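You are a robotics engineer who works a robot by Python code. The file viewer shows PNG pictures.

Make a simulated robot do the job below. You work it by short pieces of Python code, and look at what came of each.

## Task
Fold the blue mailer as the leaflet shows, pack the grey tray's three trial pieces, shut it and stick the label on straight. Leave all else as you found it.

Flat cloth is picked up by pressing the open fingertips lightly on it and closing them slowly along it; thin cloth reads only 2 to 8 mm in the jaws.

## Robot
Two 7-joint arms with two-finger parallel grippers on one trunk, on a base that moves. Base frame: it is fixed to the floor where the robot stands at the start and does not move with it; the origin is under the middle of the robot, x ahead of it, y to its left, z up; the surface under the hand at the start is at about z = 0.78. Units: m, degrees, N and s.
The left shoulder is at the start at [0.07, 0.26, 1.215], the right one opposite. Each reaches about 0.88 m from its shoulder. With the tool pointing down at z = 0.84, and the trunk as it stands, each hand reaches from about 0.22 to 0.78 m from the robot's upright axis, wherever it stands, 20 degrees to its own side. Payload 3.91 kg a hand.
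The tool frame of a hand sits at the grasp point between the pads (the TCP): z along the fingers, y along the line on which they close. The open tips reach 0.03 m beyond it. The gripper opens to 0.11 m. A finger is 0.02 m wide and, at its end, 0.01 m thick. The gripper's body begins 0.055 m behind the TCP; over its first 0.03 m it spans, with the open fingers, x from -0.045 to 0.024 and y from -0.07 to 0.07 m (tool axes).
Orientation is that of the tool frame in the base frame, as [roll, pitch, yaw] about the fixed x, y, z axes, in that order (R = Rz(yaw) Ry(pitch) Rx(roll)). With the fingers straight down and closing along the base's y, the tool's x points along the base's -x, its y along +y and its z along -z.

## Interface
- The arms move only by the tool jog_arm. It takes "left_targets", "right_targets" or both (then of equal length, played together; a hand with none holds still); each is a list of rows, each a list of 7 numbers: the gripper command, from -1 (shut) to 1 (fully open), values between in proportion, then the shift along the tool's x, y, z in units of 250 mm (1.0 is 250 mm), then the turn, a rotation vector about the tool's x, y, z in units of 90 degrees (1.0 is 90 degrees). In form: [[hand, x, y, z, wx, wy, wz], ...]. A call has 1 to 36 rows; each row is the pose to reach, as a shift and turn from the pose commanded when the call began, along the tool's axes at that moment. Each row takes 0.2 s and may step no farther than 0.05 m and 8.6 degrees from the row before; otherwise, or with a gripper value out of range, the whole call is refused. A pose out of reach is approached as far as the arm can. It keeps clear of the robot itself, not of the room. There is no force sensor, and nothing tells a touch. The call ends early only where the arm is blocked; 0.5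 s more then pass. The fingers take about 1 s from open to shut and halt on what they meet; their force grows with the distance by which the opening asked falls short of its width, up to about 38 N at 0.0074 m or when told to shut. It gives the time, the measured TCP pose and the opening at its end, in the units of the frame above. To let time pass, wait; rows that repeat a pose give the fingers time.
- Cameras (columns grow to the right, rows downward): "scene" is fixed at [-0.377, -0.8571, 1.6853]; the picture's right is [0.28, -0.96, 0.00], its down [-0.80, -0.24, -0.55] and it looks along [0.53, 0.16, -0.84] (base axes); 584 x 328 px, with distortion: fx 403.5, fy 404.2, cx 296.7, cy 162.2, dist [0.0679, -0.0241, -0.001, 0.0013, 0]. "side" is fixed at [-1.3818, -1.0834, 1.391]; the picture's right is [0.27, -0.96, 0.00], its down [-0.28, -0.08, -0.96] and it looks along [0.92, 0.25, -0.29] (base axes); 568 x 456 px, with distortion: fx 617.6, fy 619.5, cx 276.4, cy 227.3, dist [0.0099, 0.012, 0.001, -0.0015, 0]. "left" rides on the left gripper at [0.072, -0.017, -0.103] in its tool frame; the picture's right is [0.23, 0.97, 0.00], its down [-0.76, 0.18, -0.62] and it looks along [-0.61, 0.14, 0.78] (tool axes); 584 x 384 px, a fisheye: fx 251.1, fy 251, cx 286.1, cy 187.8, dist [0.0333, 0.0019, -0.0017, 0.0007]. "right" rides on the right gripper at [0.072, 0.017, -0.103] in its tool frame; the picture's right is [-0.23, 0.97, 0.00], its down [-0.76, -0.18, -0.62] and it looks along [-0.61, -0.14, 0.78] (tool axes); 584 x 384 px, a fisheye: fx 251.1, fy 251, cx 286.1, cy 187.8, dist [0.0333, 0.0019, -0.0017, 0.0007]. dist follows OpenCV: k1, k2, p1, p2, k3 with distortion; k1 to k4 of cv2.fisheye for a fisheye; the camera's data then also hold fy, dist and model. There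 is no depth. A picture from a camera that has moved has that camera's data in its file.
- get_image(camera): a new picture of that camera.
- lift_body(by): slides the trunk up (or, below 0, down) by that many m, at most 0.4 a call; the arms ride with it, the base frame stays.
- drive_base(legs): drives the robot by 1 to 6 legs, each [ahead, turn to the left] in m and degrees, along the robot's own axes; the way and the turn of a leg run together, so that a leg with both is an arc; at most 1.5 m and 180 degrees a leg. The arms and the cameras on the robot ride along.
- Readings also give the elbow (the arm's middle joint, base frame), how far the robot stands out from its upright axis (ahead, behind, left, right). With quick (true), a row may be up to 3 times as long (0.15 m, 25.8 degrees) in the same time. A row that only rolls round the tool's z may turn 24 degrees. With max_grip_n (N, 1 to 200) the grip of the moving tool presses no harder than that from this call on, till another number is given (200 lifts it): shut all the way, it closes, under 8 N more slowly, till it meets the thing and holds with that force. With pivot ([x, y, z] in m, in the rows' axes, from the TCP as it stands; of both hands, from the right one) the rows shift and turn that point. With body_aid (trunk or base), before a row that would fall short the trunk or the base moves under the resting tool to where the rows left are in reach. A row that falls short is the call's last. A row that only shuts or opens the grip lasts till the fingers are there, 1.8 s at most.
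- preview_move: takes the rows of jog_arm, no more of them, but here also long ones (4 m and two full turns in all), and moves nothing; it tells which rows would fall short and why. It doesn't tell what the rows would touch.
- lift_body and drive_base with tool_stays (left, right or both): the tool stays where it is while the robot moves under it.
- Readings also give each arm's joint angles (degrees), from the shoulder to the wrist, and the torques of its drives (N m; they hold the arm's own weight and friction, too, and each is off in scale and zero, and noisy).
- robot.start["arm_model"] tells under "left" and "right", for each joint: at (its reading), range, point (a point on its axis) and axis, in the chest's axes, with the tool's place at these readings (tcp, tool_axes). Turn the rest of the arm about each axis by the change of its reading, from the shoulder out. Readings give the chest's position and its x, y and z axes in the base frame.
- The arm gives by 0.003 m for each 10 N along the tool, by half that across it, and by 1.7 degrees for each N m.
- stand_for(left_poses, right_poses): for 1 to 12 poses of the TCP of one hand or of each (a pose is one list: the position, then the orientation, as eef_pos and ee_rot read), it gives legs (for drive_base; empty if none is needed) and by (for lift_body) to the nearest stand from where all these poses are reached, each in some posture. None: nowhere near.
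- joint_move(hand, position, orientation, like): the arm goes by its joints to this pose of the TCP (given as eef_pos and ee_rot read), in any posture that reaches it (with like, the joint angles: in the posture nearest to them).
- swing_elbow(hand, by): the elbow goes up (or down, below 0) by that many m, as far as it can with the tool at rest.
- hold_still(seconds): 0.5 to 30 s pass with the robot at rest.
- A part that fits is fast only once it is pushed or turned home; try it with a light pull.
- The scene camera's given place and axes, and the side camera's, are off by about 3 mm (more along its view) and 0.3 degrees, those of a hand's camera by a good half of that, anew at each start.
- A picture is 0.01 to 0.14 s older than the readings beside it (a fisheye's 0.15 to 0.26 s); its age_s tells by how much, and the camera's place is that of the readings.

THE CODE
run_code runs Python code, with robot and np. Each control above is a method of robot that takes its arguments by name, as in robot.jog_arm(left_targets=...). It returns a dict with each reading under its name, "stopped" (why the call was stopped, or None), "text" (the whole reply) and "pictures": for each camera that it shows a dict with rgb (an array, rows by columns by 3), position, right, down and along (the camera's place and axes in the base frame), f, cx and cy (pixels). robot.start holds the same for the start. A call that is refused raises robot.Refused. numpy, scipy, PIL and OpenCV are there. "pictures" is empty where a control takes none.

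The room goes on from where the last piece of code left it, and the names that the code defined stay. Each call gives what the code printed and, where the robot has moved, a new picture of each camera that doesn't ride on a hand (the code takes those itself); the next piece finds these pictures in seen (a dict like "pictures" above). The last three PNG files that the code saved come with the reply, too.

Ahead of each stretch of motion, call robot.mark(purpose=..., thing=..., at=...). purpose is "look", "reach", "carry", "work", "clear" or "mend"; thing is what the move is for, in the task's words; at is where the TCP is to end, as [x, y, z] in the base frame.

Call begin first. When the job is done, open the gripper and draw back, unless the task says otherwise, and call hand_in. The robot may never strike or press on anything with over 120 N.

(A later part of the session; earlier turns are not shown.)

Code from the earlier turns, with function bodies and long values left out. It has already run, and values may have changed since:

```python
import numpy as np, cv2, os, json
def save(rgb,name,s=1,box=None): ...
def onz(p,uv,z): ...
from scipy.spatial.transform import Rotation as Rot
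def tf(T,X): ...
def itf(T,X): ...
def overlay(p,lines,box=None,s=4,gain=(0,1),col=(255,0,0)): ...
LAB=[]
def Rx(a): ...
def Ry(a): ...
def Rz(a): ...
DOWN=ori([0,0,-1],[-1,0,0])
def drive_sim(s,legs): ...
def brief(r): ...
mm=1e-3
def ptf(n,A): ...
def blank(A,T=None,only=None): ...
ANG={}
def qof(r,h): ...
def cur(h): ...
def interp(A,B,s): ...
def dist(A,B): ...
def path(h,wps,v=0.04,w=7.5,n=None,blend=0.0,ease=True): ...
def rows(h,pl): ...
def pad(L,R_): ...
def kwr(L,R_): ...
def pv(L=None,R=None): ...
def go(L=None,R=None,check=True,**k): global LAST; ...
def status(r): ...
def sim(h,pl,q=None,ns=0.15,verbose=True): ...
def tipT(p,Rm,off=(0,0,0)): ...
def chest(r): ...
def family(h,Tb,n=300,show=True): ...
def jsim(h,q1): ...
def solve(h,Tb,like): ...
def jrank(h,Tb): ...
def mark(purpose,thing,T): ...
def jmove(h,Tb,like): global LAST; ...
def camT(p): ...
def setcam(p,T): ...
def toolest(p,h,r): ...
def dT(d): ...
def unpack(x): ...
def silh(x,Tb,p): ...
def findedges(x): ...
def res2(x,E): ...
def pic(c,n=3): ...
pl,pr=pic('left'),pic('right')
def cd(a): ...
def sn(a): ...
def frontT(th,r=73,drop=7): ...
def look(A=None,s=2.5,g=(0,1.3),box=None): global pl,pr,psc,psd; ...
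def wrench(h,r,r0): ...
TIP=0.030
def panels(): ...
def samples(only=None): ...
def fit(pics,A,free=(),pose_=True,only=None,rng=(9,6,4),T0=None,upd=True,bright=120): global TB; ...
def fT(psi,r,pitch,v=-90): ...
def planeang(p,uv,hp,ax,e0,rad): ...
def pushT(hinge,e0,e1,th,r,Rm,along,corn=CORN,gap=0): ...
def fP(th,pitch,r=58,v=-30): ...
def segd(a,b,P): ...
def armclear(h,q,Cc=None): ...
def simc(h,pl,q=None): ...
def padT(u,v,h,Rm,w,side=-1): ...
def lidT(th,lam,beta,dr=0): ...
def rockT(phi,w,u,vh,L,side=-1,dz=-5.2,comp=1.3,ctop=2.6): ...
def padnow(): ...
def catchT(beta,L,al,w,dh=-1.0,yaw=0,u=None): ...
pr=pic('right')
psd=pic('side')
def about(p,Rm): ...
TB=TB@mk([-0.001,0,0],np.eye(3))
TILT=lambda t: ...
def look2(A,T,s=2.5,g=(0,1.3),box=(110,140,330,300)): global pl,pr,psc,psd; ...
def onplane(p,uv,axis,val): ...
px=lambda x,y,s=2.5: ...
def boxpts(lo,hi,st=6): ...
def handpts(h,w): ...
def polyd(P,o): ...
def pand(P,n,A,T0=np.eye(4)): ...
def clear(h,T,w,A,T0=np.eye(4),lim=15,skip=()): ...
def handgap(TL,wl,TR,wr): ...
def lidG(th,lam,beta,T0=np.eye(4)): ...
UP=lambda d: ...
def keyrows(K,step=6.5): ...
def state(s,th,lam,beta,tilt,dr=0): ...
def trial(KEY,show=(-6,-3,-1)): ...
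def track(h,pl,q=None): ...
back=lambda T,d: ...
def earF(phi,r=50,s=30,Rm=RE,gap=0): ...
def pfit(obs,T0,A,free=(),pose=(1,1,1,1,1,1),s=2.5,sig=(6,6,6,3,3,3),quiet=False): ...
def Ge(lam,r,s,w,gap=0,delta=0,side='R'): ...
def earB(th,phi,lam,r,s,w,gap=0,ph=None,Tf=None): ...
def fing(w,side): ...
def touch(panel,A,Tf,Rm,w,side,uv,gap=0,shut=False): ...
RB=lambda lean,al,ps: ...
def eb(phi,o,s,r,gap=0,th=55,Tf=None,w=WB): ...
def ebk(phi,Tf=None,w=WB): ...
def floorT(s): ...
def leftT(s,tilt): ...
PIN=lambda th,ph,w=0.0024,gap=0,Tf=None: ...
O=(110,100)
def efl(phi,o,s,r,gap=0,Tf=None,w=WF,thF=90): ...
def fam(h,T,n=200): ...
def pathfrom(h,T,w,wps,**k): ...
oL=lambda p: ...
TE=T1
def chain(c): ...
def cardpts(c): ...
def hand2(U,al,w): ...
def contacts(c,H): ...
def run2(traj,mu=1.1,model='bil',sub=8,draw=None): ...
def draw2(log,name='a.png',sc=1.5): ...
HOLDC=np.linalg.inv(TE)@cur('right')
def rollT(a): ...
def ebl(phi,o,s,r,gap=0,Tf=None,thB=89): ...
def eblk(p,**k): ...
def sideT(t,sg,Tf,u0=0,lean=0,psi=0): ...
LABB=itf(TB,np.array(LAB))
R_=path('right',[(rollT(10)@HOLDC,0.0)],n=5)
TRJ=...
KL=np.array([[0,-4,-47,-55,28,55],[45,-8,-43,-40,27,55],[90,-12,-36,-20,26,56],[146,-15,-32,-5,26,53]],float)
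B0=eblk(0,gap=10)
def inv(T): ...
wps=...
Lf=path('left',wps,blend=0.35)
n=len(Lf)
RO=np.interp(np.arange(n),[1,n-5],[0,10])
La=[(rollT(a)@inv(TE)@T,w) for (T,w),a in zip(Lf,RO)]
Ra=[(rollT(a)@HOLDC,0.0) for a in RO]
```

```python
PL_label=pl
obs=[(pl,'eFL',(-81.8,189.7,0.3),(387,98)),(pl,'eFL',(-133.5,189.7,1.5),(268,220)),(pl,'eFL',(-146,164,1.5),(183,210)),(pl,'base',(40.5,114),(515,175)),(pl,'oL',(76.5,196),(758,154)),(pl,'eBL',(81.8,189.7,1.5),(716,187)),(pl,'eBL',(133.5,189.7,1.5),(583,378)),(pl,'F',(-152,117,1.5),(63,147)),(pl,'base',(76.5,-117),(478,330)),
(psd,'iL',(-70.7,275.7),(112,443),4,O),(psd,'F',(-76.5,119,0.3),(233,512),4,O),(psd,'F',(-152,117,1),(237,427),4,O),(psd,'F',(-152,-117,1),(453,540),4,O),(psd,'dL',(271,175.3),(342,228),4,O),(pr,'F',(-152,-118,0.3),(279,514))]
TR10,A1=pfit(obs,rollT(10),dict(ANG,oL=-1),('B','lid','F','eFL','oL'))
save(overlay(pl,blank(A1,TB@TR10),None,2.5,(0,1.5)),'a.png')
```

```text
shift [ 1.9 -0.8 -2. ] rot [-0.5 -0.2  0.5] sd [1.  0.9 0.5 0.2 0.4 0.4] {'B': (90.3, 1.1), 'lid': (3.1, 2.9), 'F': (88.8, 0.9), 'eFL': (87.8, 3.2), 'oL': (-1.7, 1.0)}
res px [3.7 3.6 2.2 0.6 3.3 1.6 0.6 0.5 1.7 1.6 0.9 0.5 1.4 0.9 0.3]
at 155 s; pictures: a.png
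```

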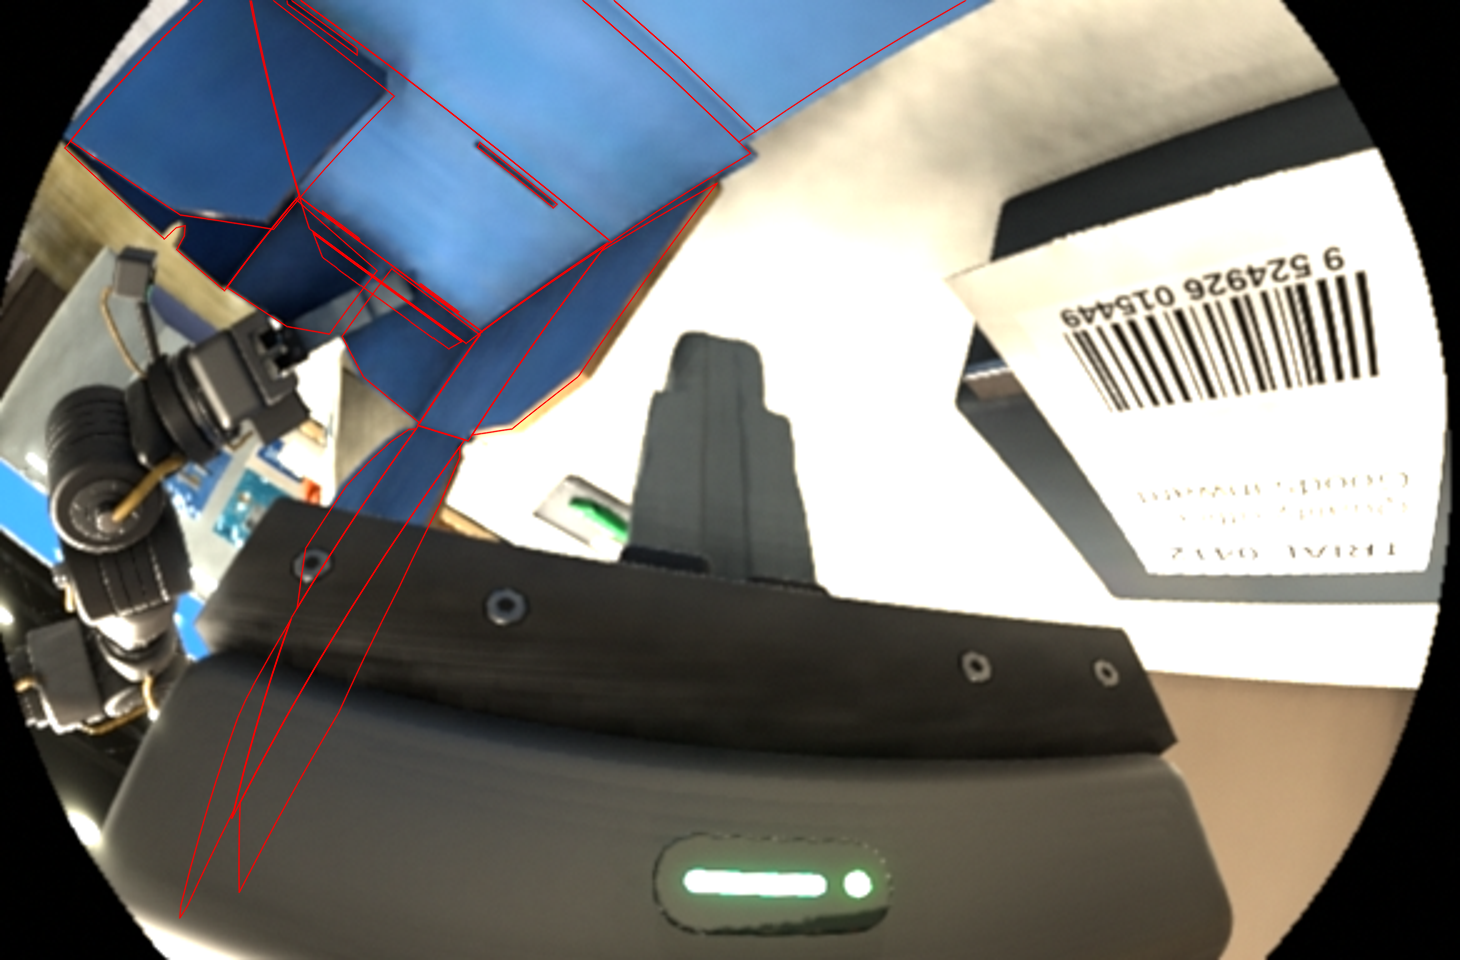

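```python
ANG.update(B=90,lid=3,eFL=88,oL=-1.5)
PHB=(3,16,30,45,60,75,90,104,117,128,135,138)
Lb=[(eblk(p,Tf=TR10,thB=90),0.0) for p in PHB]
for p,(T,w) in list(zip(PHB,Lb))[1::2]: print(p,clear('left',T,0,dict(ANG,eBL=p),TR10,lim=14))
mark('work','mailer back left ear: fold in',Lb[-1][0])
r=go(Lb,None)
look2(dict(ANG,eBL=138),TB@TR10,box=(110,100,330,300))
```

```text
16 f+/eBL:8.5 f-/eBL:-0
45 f+/eBL:8.5 f-/eBL:-0
75 f+/eBL:7.8 f-/eBL:-0
104 f+/eFL:13.6 f+/eBL:6.3 f-/eFL:5.3 f-/eBL:-0
128 f+/eFL:12.2 f+/eBL:4.4 f-/eFL:11.6 f-/eBL:0
138 f+/eBL:3.5 f-/eBL:0 body/dL:13.1
preview: every row is in reach
t 158.1 stopped None chest z 1.3887
  !! ["left joints allow a turn about the tool's z of: [320.0, -100.0]"]
  left cmd [32.8 89.2 87.7] err [-0.5  0.9 -1.1] fk [-0.5  0.5 -0.5] rot [ 0.  -0.1 -0.3] w 0.0
     q [ 10.  22. -38. 108. -62. -56. 100.] tq [10.97, 1.68, 3.62, 7.17, 0.58, 0.4, 0.02]
  right cmd [   5.4 -112.4   33. ] err [ 0.  -0.7  3.4] fk [ 0.2 -1.   2.9] rot [-0.5 -0.1  0.1] w 0.0019
     q [  51.   23. -118.  104.  -19.  -64.  142.] tq [11.23, 1.71, 4.08, 2.49, 0.75, 0.09, 0.14]
at 158 s; pictures: scene, side, a.png, b.png, c.png
```

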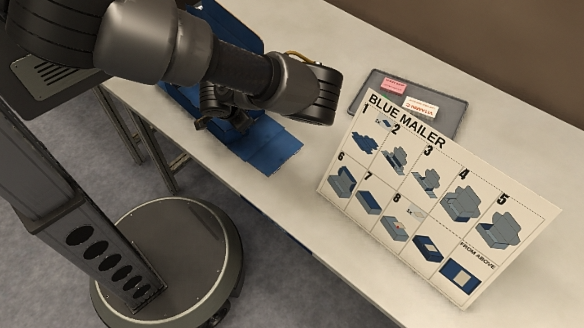

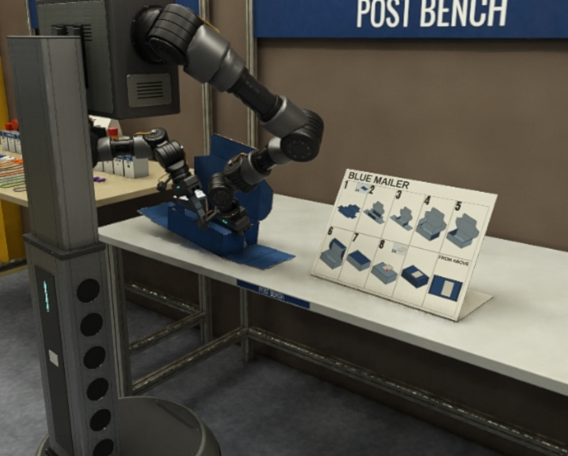

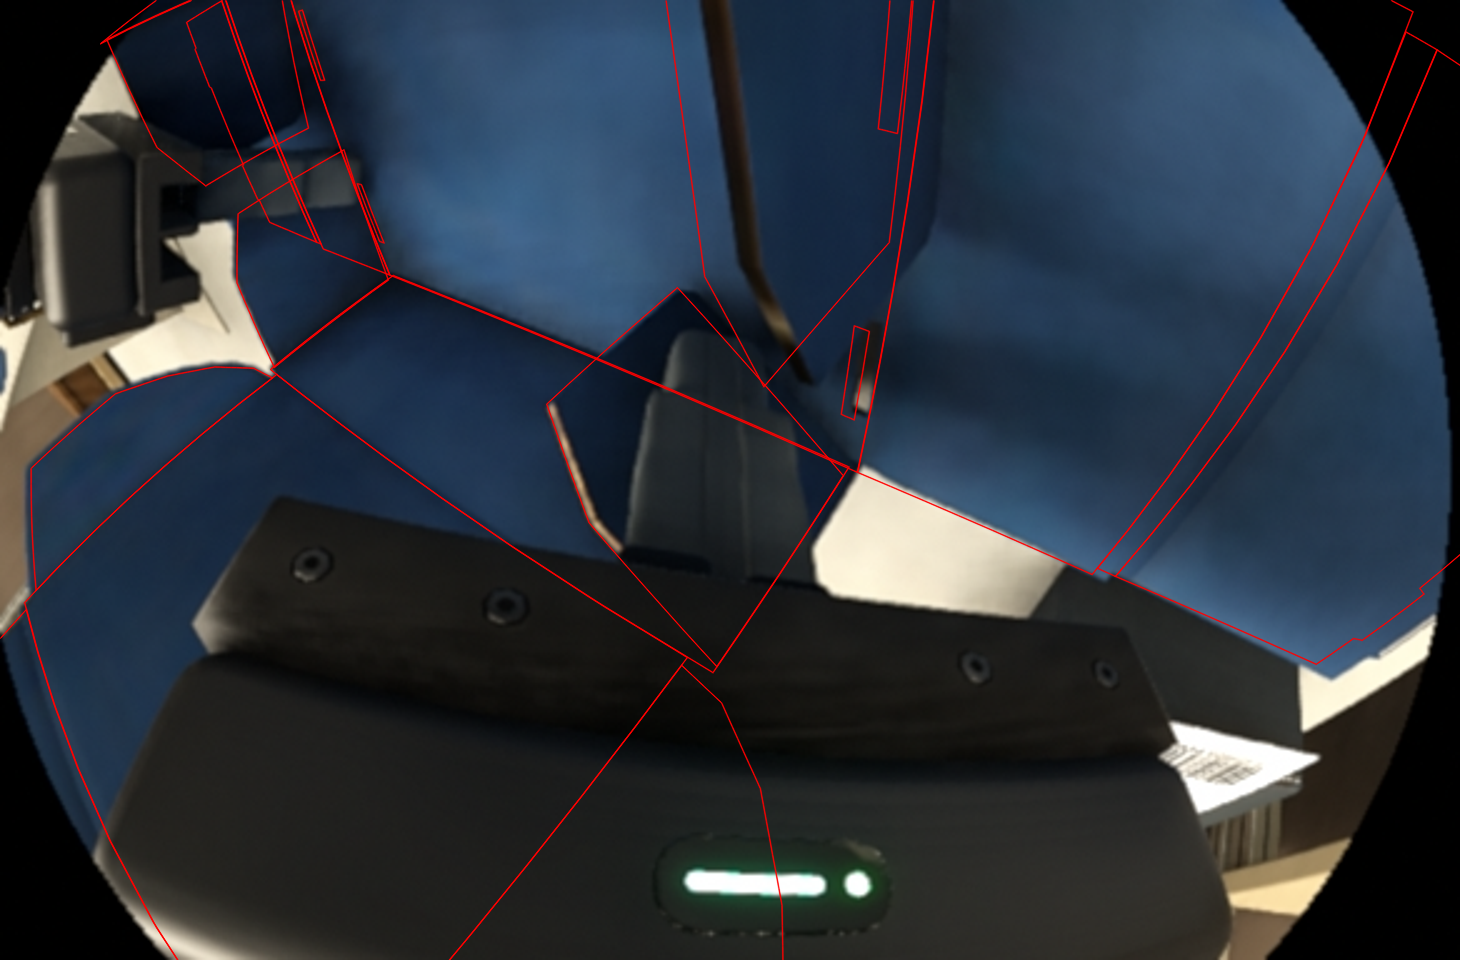

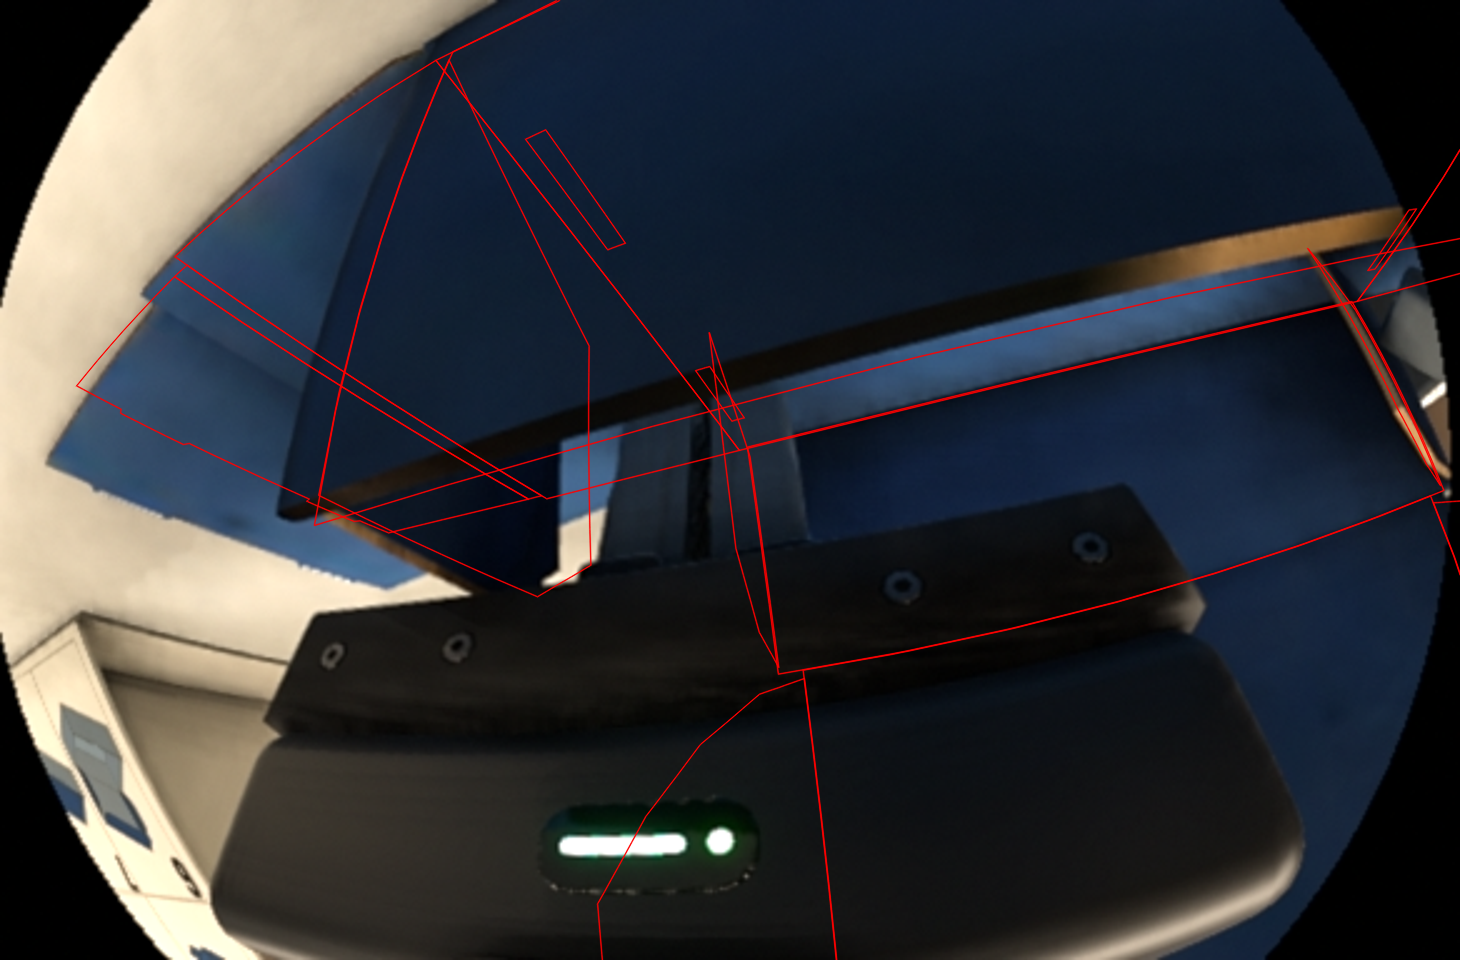

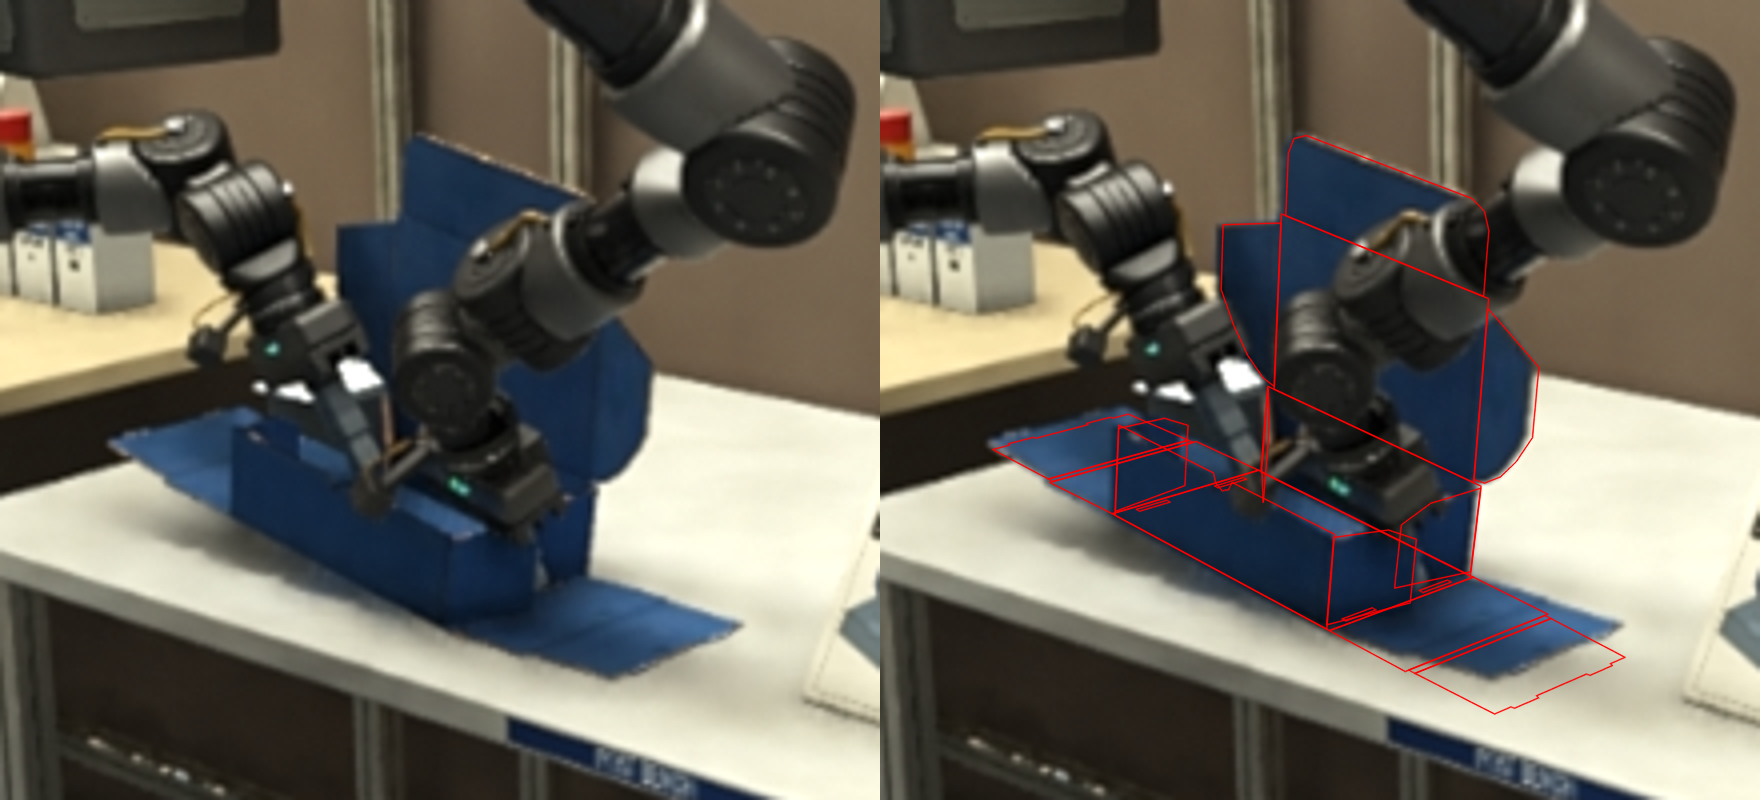

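```python
obs=[(pl,'eFL',(-81.8,189.7,0.3),(930,240)),(pl,'eFL',(-133.5,189.7,1.5),(808,384)),(pl,'eFL',(-146,164,1.5),(748,267)),(pl,'base',(56,114),(862,412)),(pl,'base',(25,114),(875,322)),(pl,'oL',(76.5,196),(1107,581)),(pl,'iL',(70.7,275.7),(1332,679)),
(pl,'eBL',(133.5,189.7,1.5),(551,404)),(pl,'eBL',(146,164,1.5),(594,522)),(pl,'B',(151.5,-117),(272,370)),(pl,'base',(76.5,-117),(390,277)),
(psd,'iL',(-70.7,275.7),(108,443),4,O),(psd,'F',(-76.5,119,0.3),(232,512),4,O),(psd,'F',(-152,117,1),(234,427),4,O),(psd,'F',(-152,-117,1),(453,540),4,O),(psd,'dL',(271,175.3),(339,228),4,O),(pr,'F',(-152,-118,0.3),(277,516))]
TR10,A1=pfit(obs,TR10,dict(ANG,eBL=138),('B','F','eFL','eBL','oL'))
save(overlay(pl,blank(A1,TB@TR10),None,2.5,(0,1.7)),'a.png'); D=inv(rollT(10))@TR10; print((D[:3,3]*1e3).round(1),np.degrees(Rot.from_matrix(D[:3,:3]).as_rotvec()).round(1))
```

```text
shift [-2.7  2.8  0.4] rot [-0.1  0.3  0.3] sd [0.7 0.5 0.5 0.2 0.3 0.2] {'B': (89.8, 0.7), 'F': (88.6, 0.6), 'eFL': (85.2, 0.6), 'eBL': (140.2, 2.2), 'oL': (0.9, 0.5)}
res px [0.1 1.6 1.3 1.3 0.5 0.9 0.1 0.5 0.7 0.6 1.9 0.6 1.7 1.  2.3 1.1 0.5]
[-0.8  1.9 -1.6] [-0.6  0.1  0.8]
at 158 s; pictures: a.png
```

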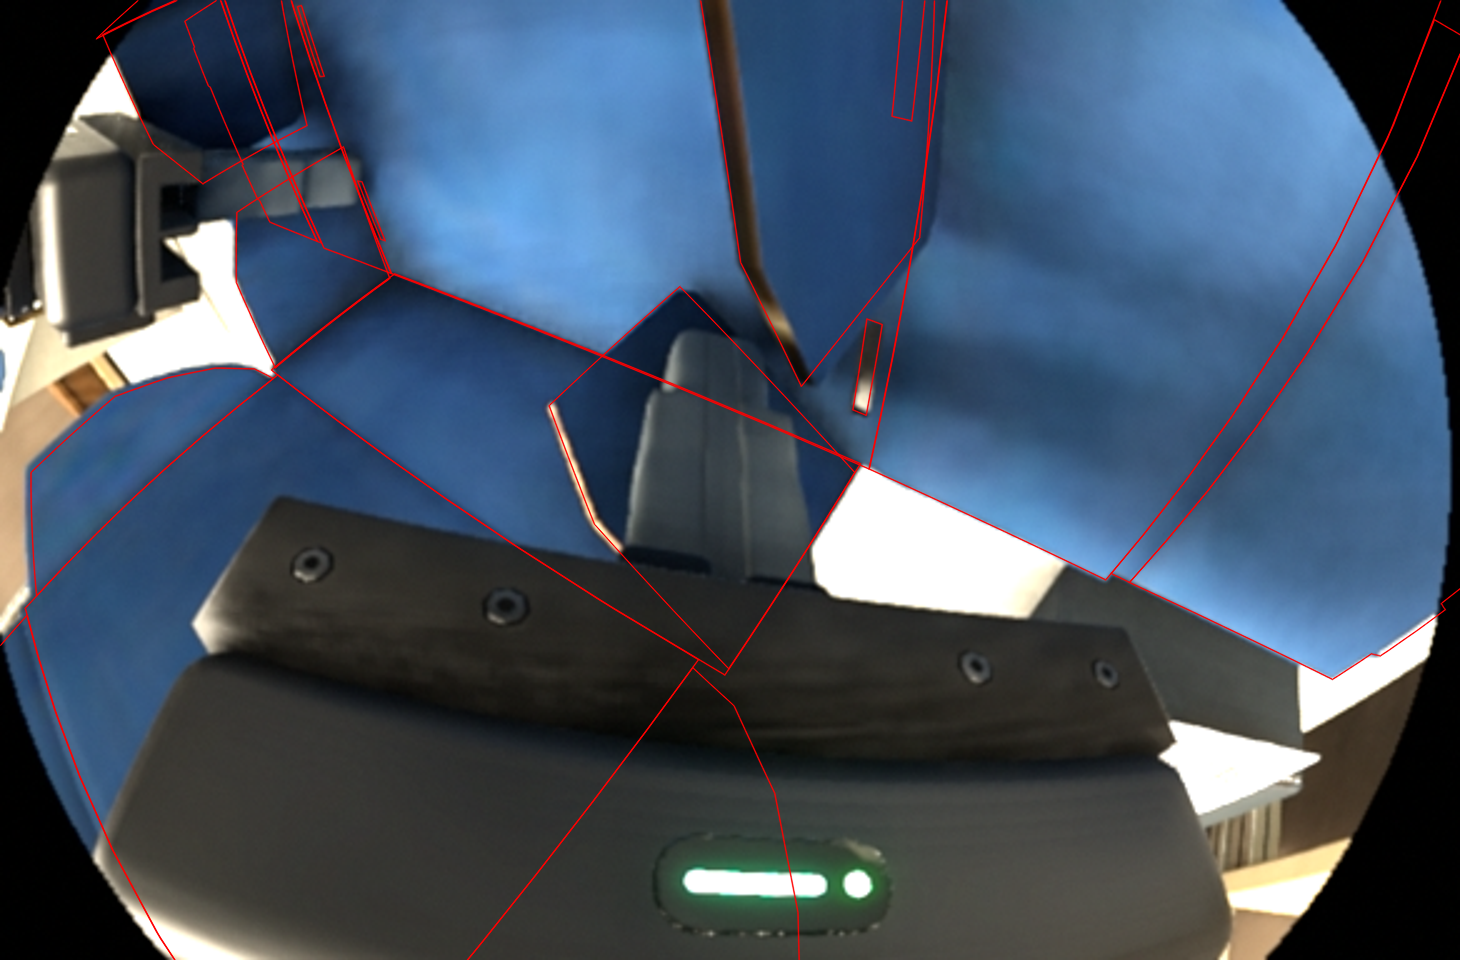

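```python
Lb=[(eblk(143,Tf=TR10,thB=90),0.0),(eblk(146,Tf=TR10,thB=90),0.0)]
print(clear('left',Lb[-1][0],0,dict(ANG,eBL=146),TR10,lim=14))
mark('work','mailer back left ear: set the crease',Lb[-1][0])
r=go(Lb,None)
p_a=pic('left')
r=robot.hold_still(seconds=15); LAST=r
pl=pic('left')
A=dict(A1,eBL=146)
save(np.hstack([overlay(p_a,blank(A,TB@TR10),(200,0,400,240),4,(0,1.7)),overlay(pl,blank(A,TB@TR10),(200,0,400,240),4,(0,1.7))]),'a.png')
```

```text
f+/eBL:2.7 f-/eBL:0 body/dL:8.5
preview: every row is in reach
t 158.8 stopped None chest z 1.3887
  !! ["left joints allow a turn about the tool's z of: [320.0, -100.0]"]
  left cmd [34.6 86.2 87.4] err [-1.  -0.7 -0.4] fk [ 0.3  0.4 -0.5] rot [ 0.1 -0.1 -0.2] w 0.0
     q [ 10.  22. -37. 107. -63. -57. 102.] tq [10.79, 1.37, 3.13, 6.61, 0.52, 0.25, 0.04]
  right cmd [   5.4 -112.4   33. ] err [ 0.  -0.7  3.4] fk [ 0.3 -1.   2.9] rot [-0.5 -0.1 -0. ] w 0.0019
     q [  51.   23. -118.  104.  -19.  -64.  142.] tq [10.99, 2.21, 4.74, 2.82, 0.55, 0.02, 0.22]
at 174 s; pictures: scene, side, a.png
```

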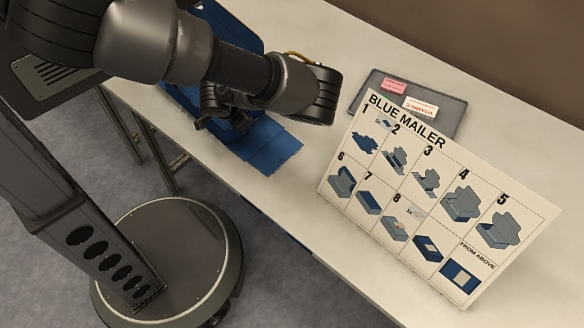

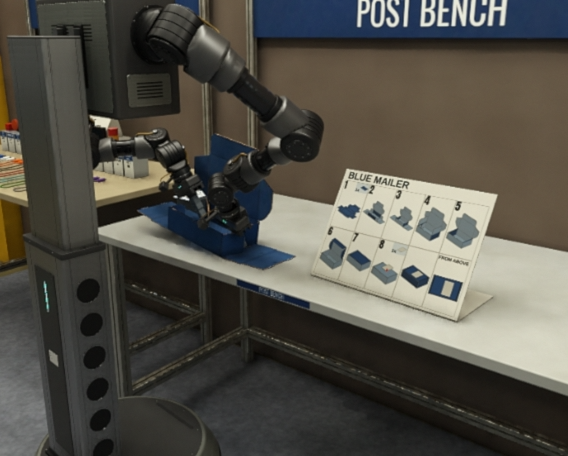

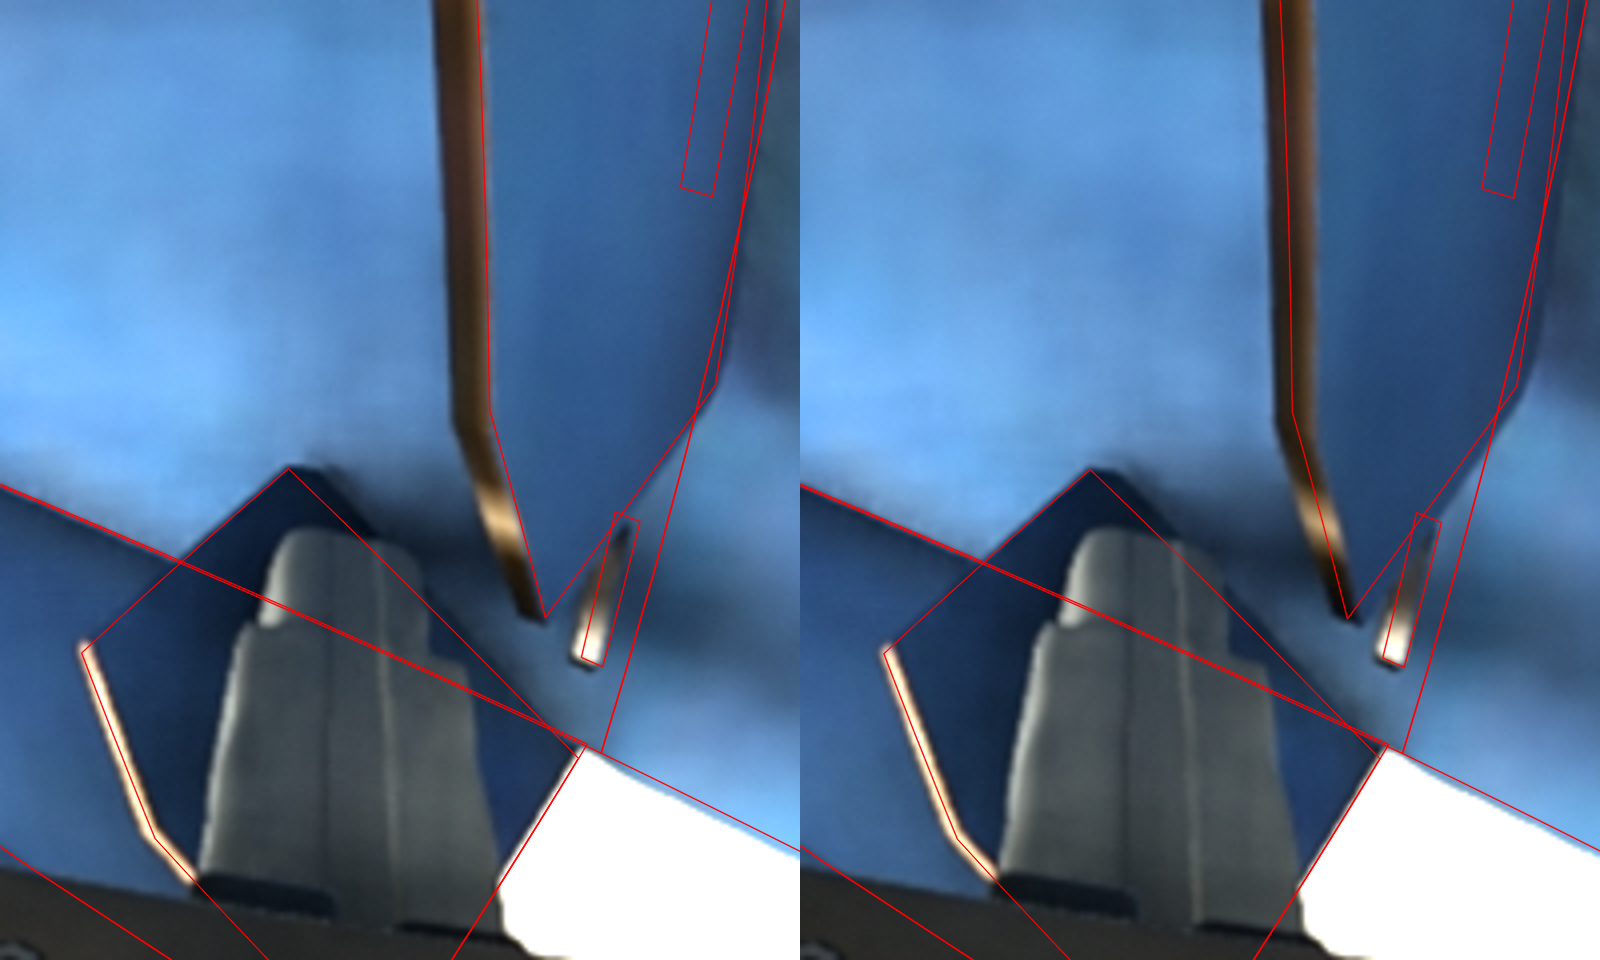

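```python
psd=pic('side'); save(overlay(psd,[],(0,110,230,260),6,(0,1.1)),'a.png')
for uv in [(212,172),(120,200),(150,172)]:
    print(uv,[(itf(TB,onz(psd,np.array(uv,float),z))*1e3).round().tolist() for z in (0.72,0.78,0.85)])
print('white table left edge',[(itf(TB,onz(psd,np.array(uv,float),0.78))*1e3).round().tolist() for uv in [(99,226),(243,188)]])
ANG.update(eFL=84,eBL=88,oL=0,F=88.6)
U0=0
SS0=sideT((-149,-26,55,6),1,TR10,U0,-8)
wps=[(eblk(118,Tf=TR10,thB=90),0.0,0.02),(eblk(90,Tf=TR10,thB=90,gap=3),0.0,0.025),(TR10@tipT([12,235,28],RB(-9,-48,-6)),0.003,0.04),(sideT((-178,2,55,6),1,TR10,U0,-8),0.006,0.035),(sideT((-172,-27,55,6),1,TR10,U0,-8),0.006,0.025),(SS0,0.006,0.02)]
La=path('left',wps,blend=0.4); print(len(La)); pv(La,None); track('left',La)
for i,(T,w) in enumerate(La): print(i,clear('left',T,w,ANG,TR10,lim=12))
```

```text
(212, 172) [[927.0, 927.0, -60.0], [730.0, 727.0, 0.0], [501.0, 493.0, 70.0]]
(120, 200) [[282.0, 830.0, -60.0], [143.0, 639.0, 0.0], [-18.0, 415.0, 70.0]]
(150, 172) [[726.0, 1173.0, -60.0], [548.0, 950.0, -0.0], [340.0, 691.0, 70.0]]
white table left edge [[-112.0, 413.0, 0.0], [588.0, 402.0, 0.0]]
11
preview: every row is in reach
left end q [ -7.  46. -20.  94. -53.   0.  92.] min margin 20 max err 0.0 leaflet min 478 at 0
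0 f+/eBL:-1.1 f-/eBL:3.2
1 f+/eBL:-1.1 f-/eFL:8 f-/eBL:-1.1
2 f+/eBL:7.1 f-/eFL:12 f-/eBL:-0.4
3 
4 
5 
6 f+/iL:0.3 f-/iL:11.1
7 
8 
9 
10 f-/iL:6.8
at 174 s; pictures: scene, side, a.png
```

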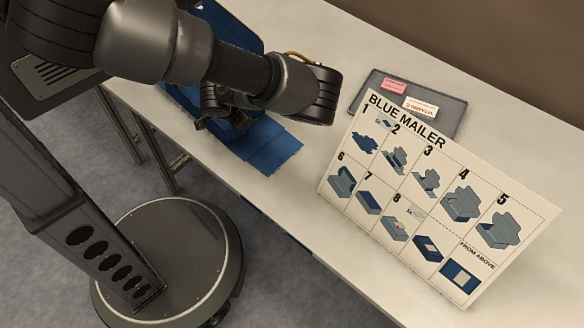

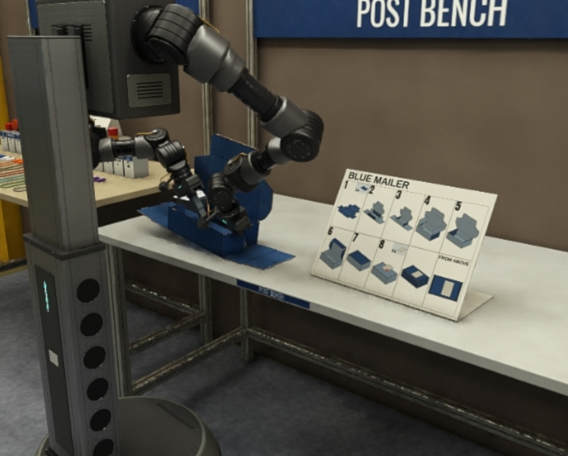

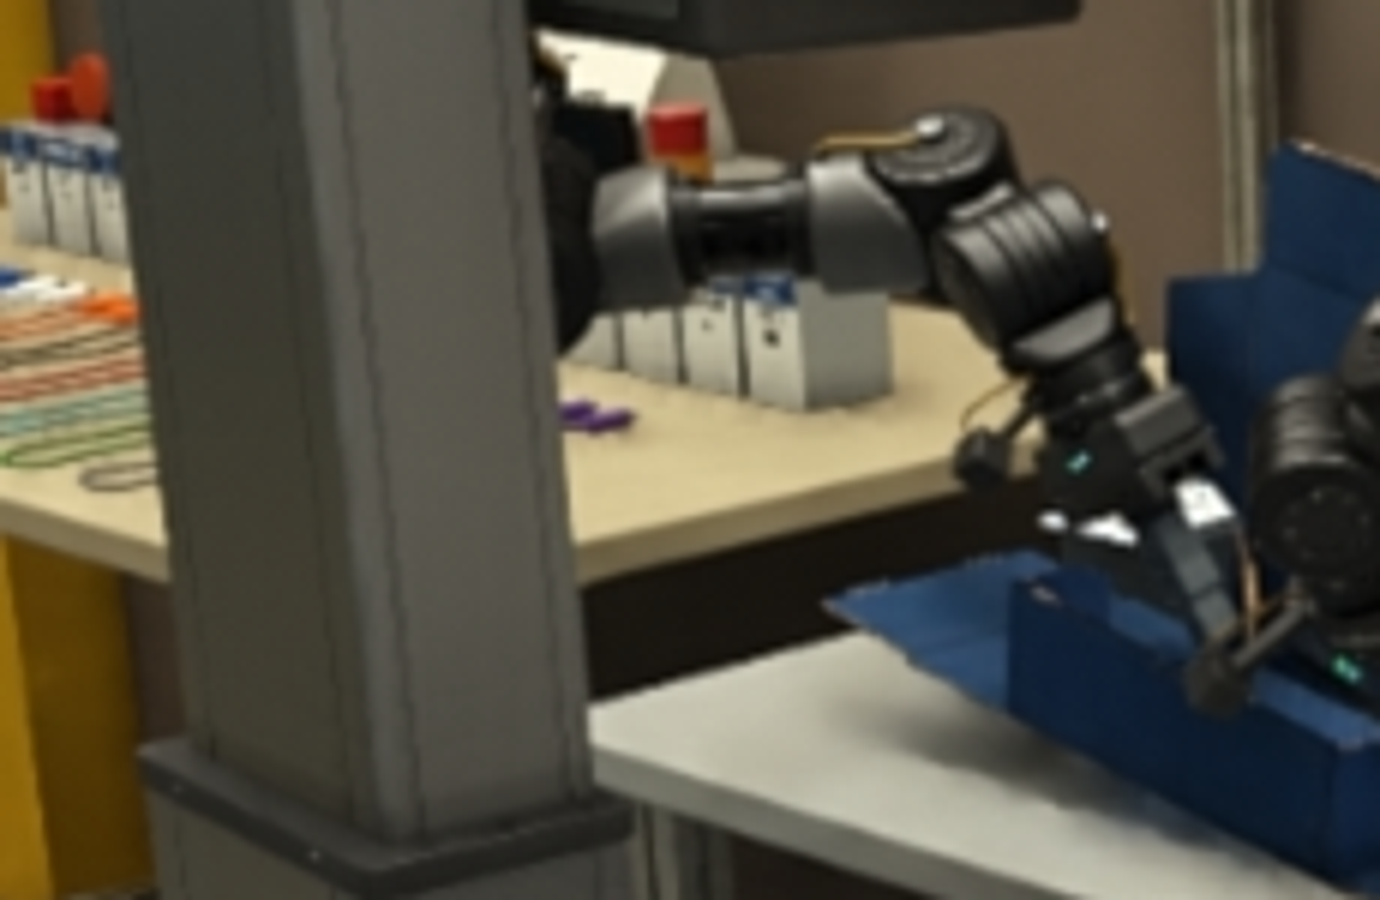

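```python
wps=[(eblk(118,Tf=TR10,thB=90),0.0,0.02),(eblk(90,Tf=TR10,thB=90,gap=3),0.0,0.025),(TR10@tipT([12,225,34],RB(-9,-48,-6)),0.003,0.04),(sideT((-176,24,55,6),1,TR10,U0,-8),0.006,0.035),(sideT((-178,-26,55,6),1,TR10,U0,-8),0.006,0.025),(SS0,0.006,0.02)]
La=path('left',wps,blend=0.45); print(len(La))
cl=[clear('left',T,w,ANG,TR10,lim=12) for T,w in La]; print(cl[3:])
mark('reach','mailer left side wall',SS0)
r=go(La,None)
look2(ANG,TB@TR10,box=(110,100,330,300))
```

```text
12
['', '', '', '', '', '', '', '', 'f-/iL:6.8']
preview: every row is in reach
t 176.7 stopped None chest z 1.3887
  !! ["left joints allow a turn about the tool's z of: [280.0, -90.0]"]
  left cmd [  4.4 293.4  56.5] err [-0.8 -0.5 -0.4] fk [ 0.  -0.6  0. ] rot [-0.   0.1 -0.3] w 0.006
     q [ -8.  45. -18.  94. -55.  -1.  91.] tq [6.42, 11.67, 5.04, 4.99, 0.16, 0.63, 0.07]
  right cmd [   5.4 -112.4   33. ] err [ 0.  -0.7  3.3] fk [-0.5 -0.5  2.8] rot [-0.6 -0.3 -0. ] w 0.0019
     q [  51.   23. -118.  104.  -20.  -64.  142.] tq [11.27, 2.57, 4.5, 2.75, 0.45, 0.44, 0.16]
at 177 s; pictures: scene, side, a.png, b.png, c.png
```

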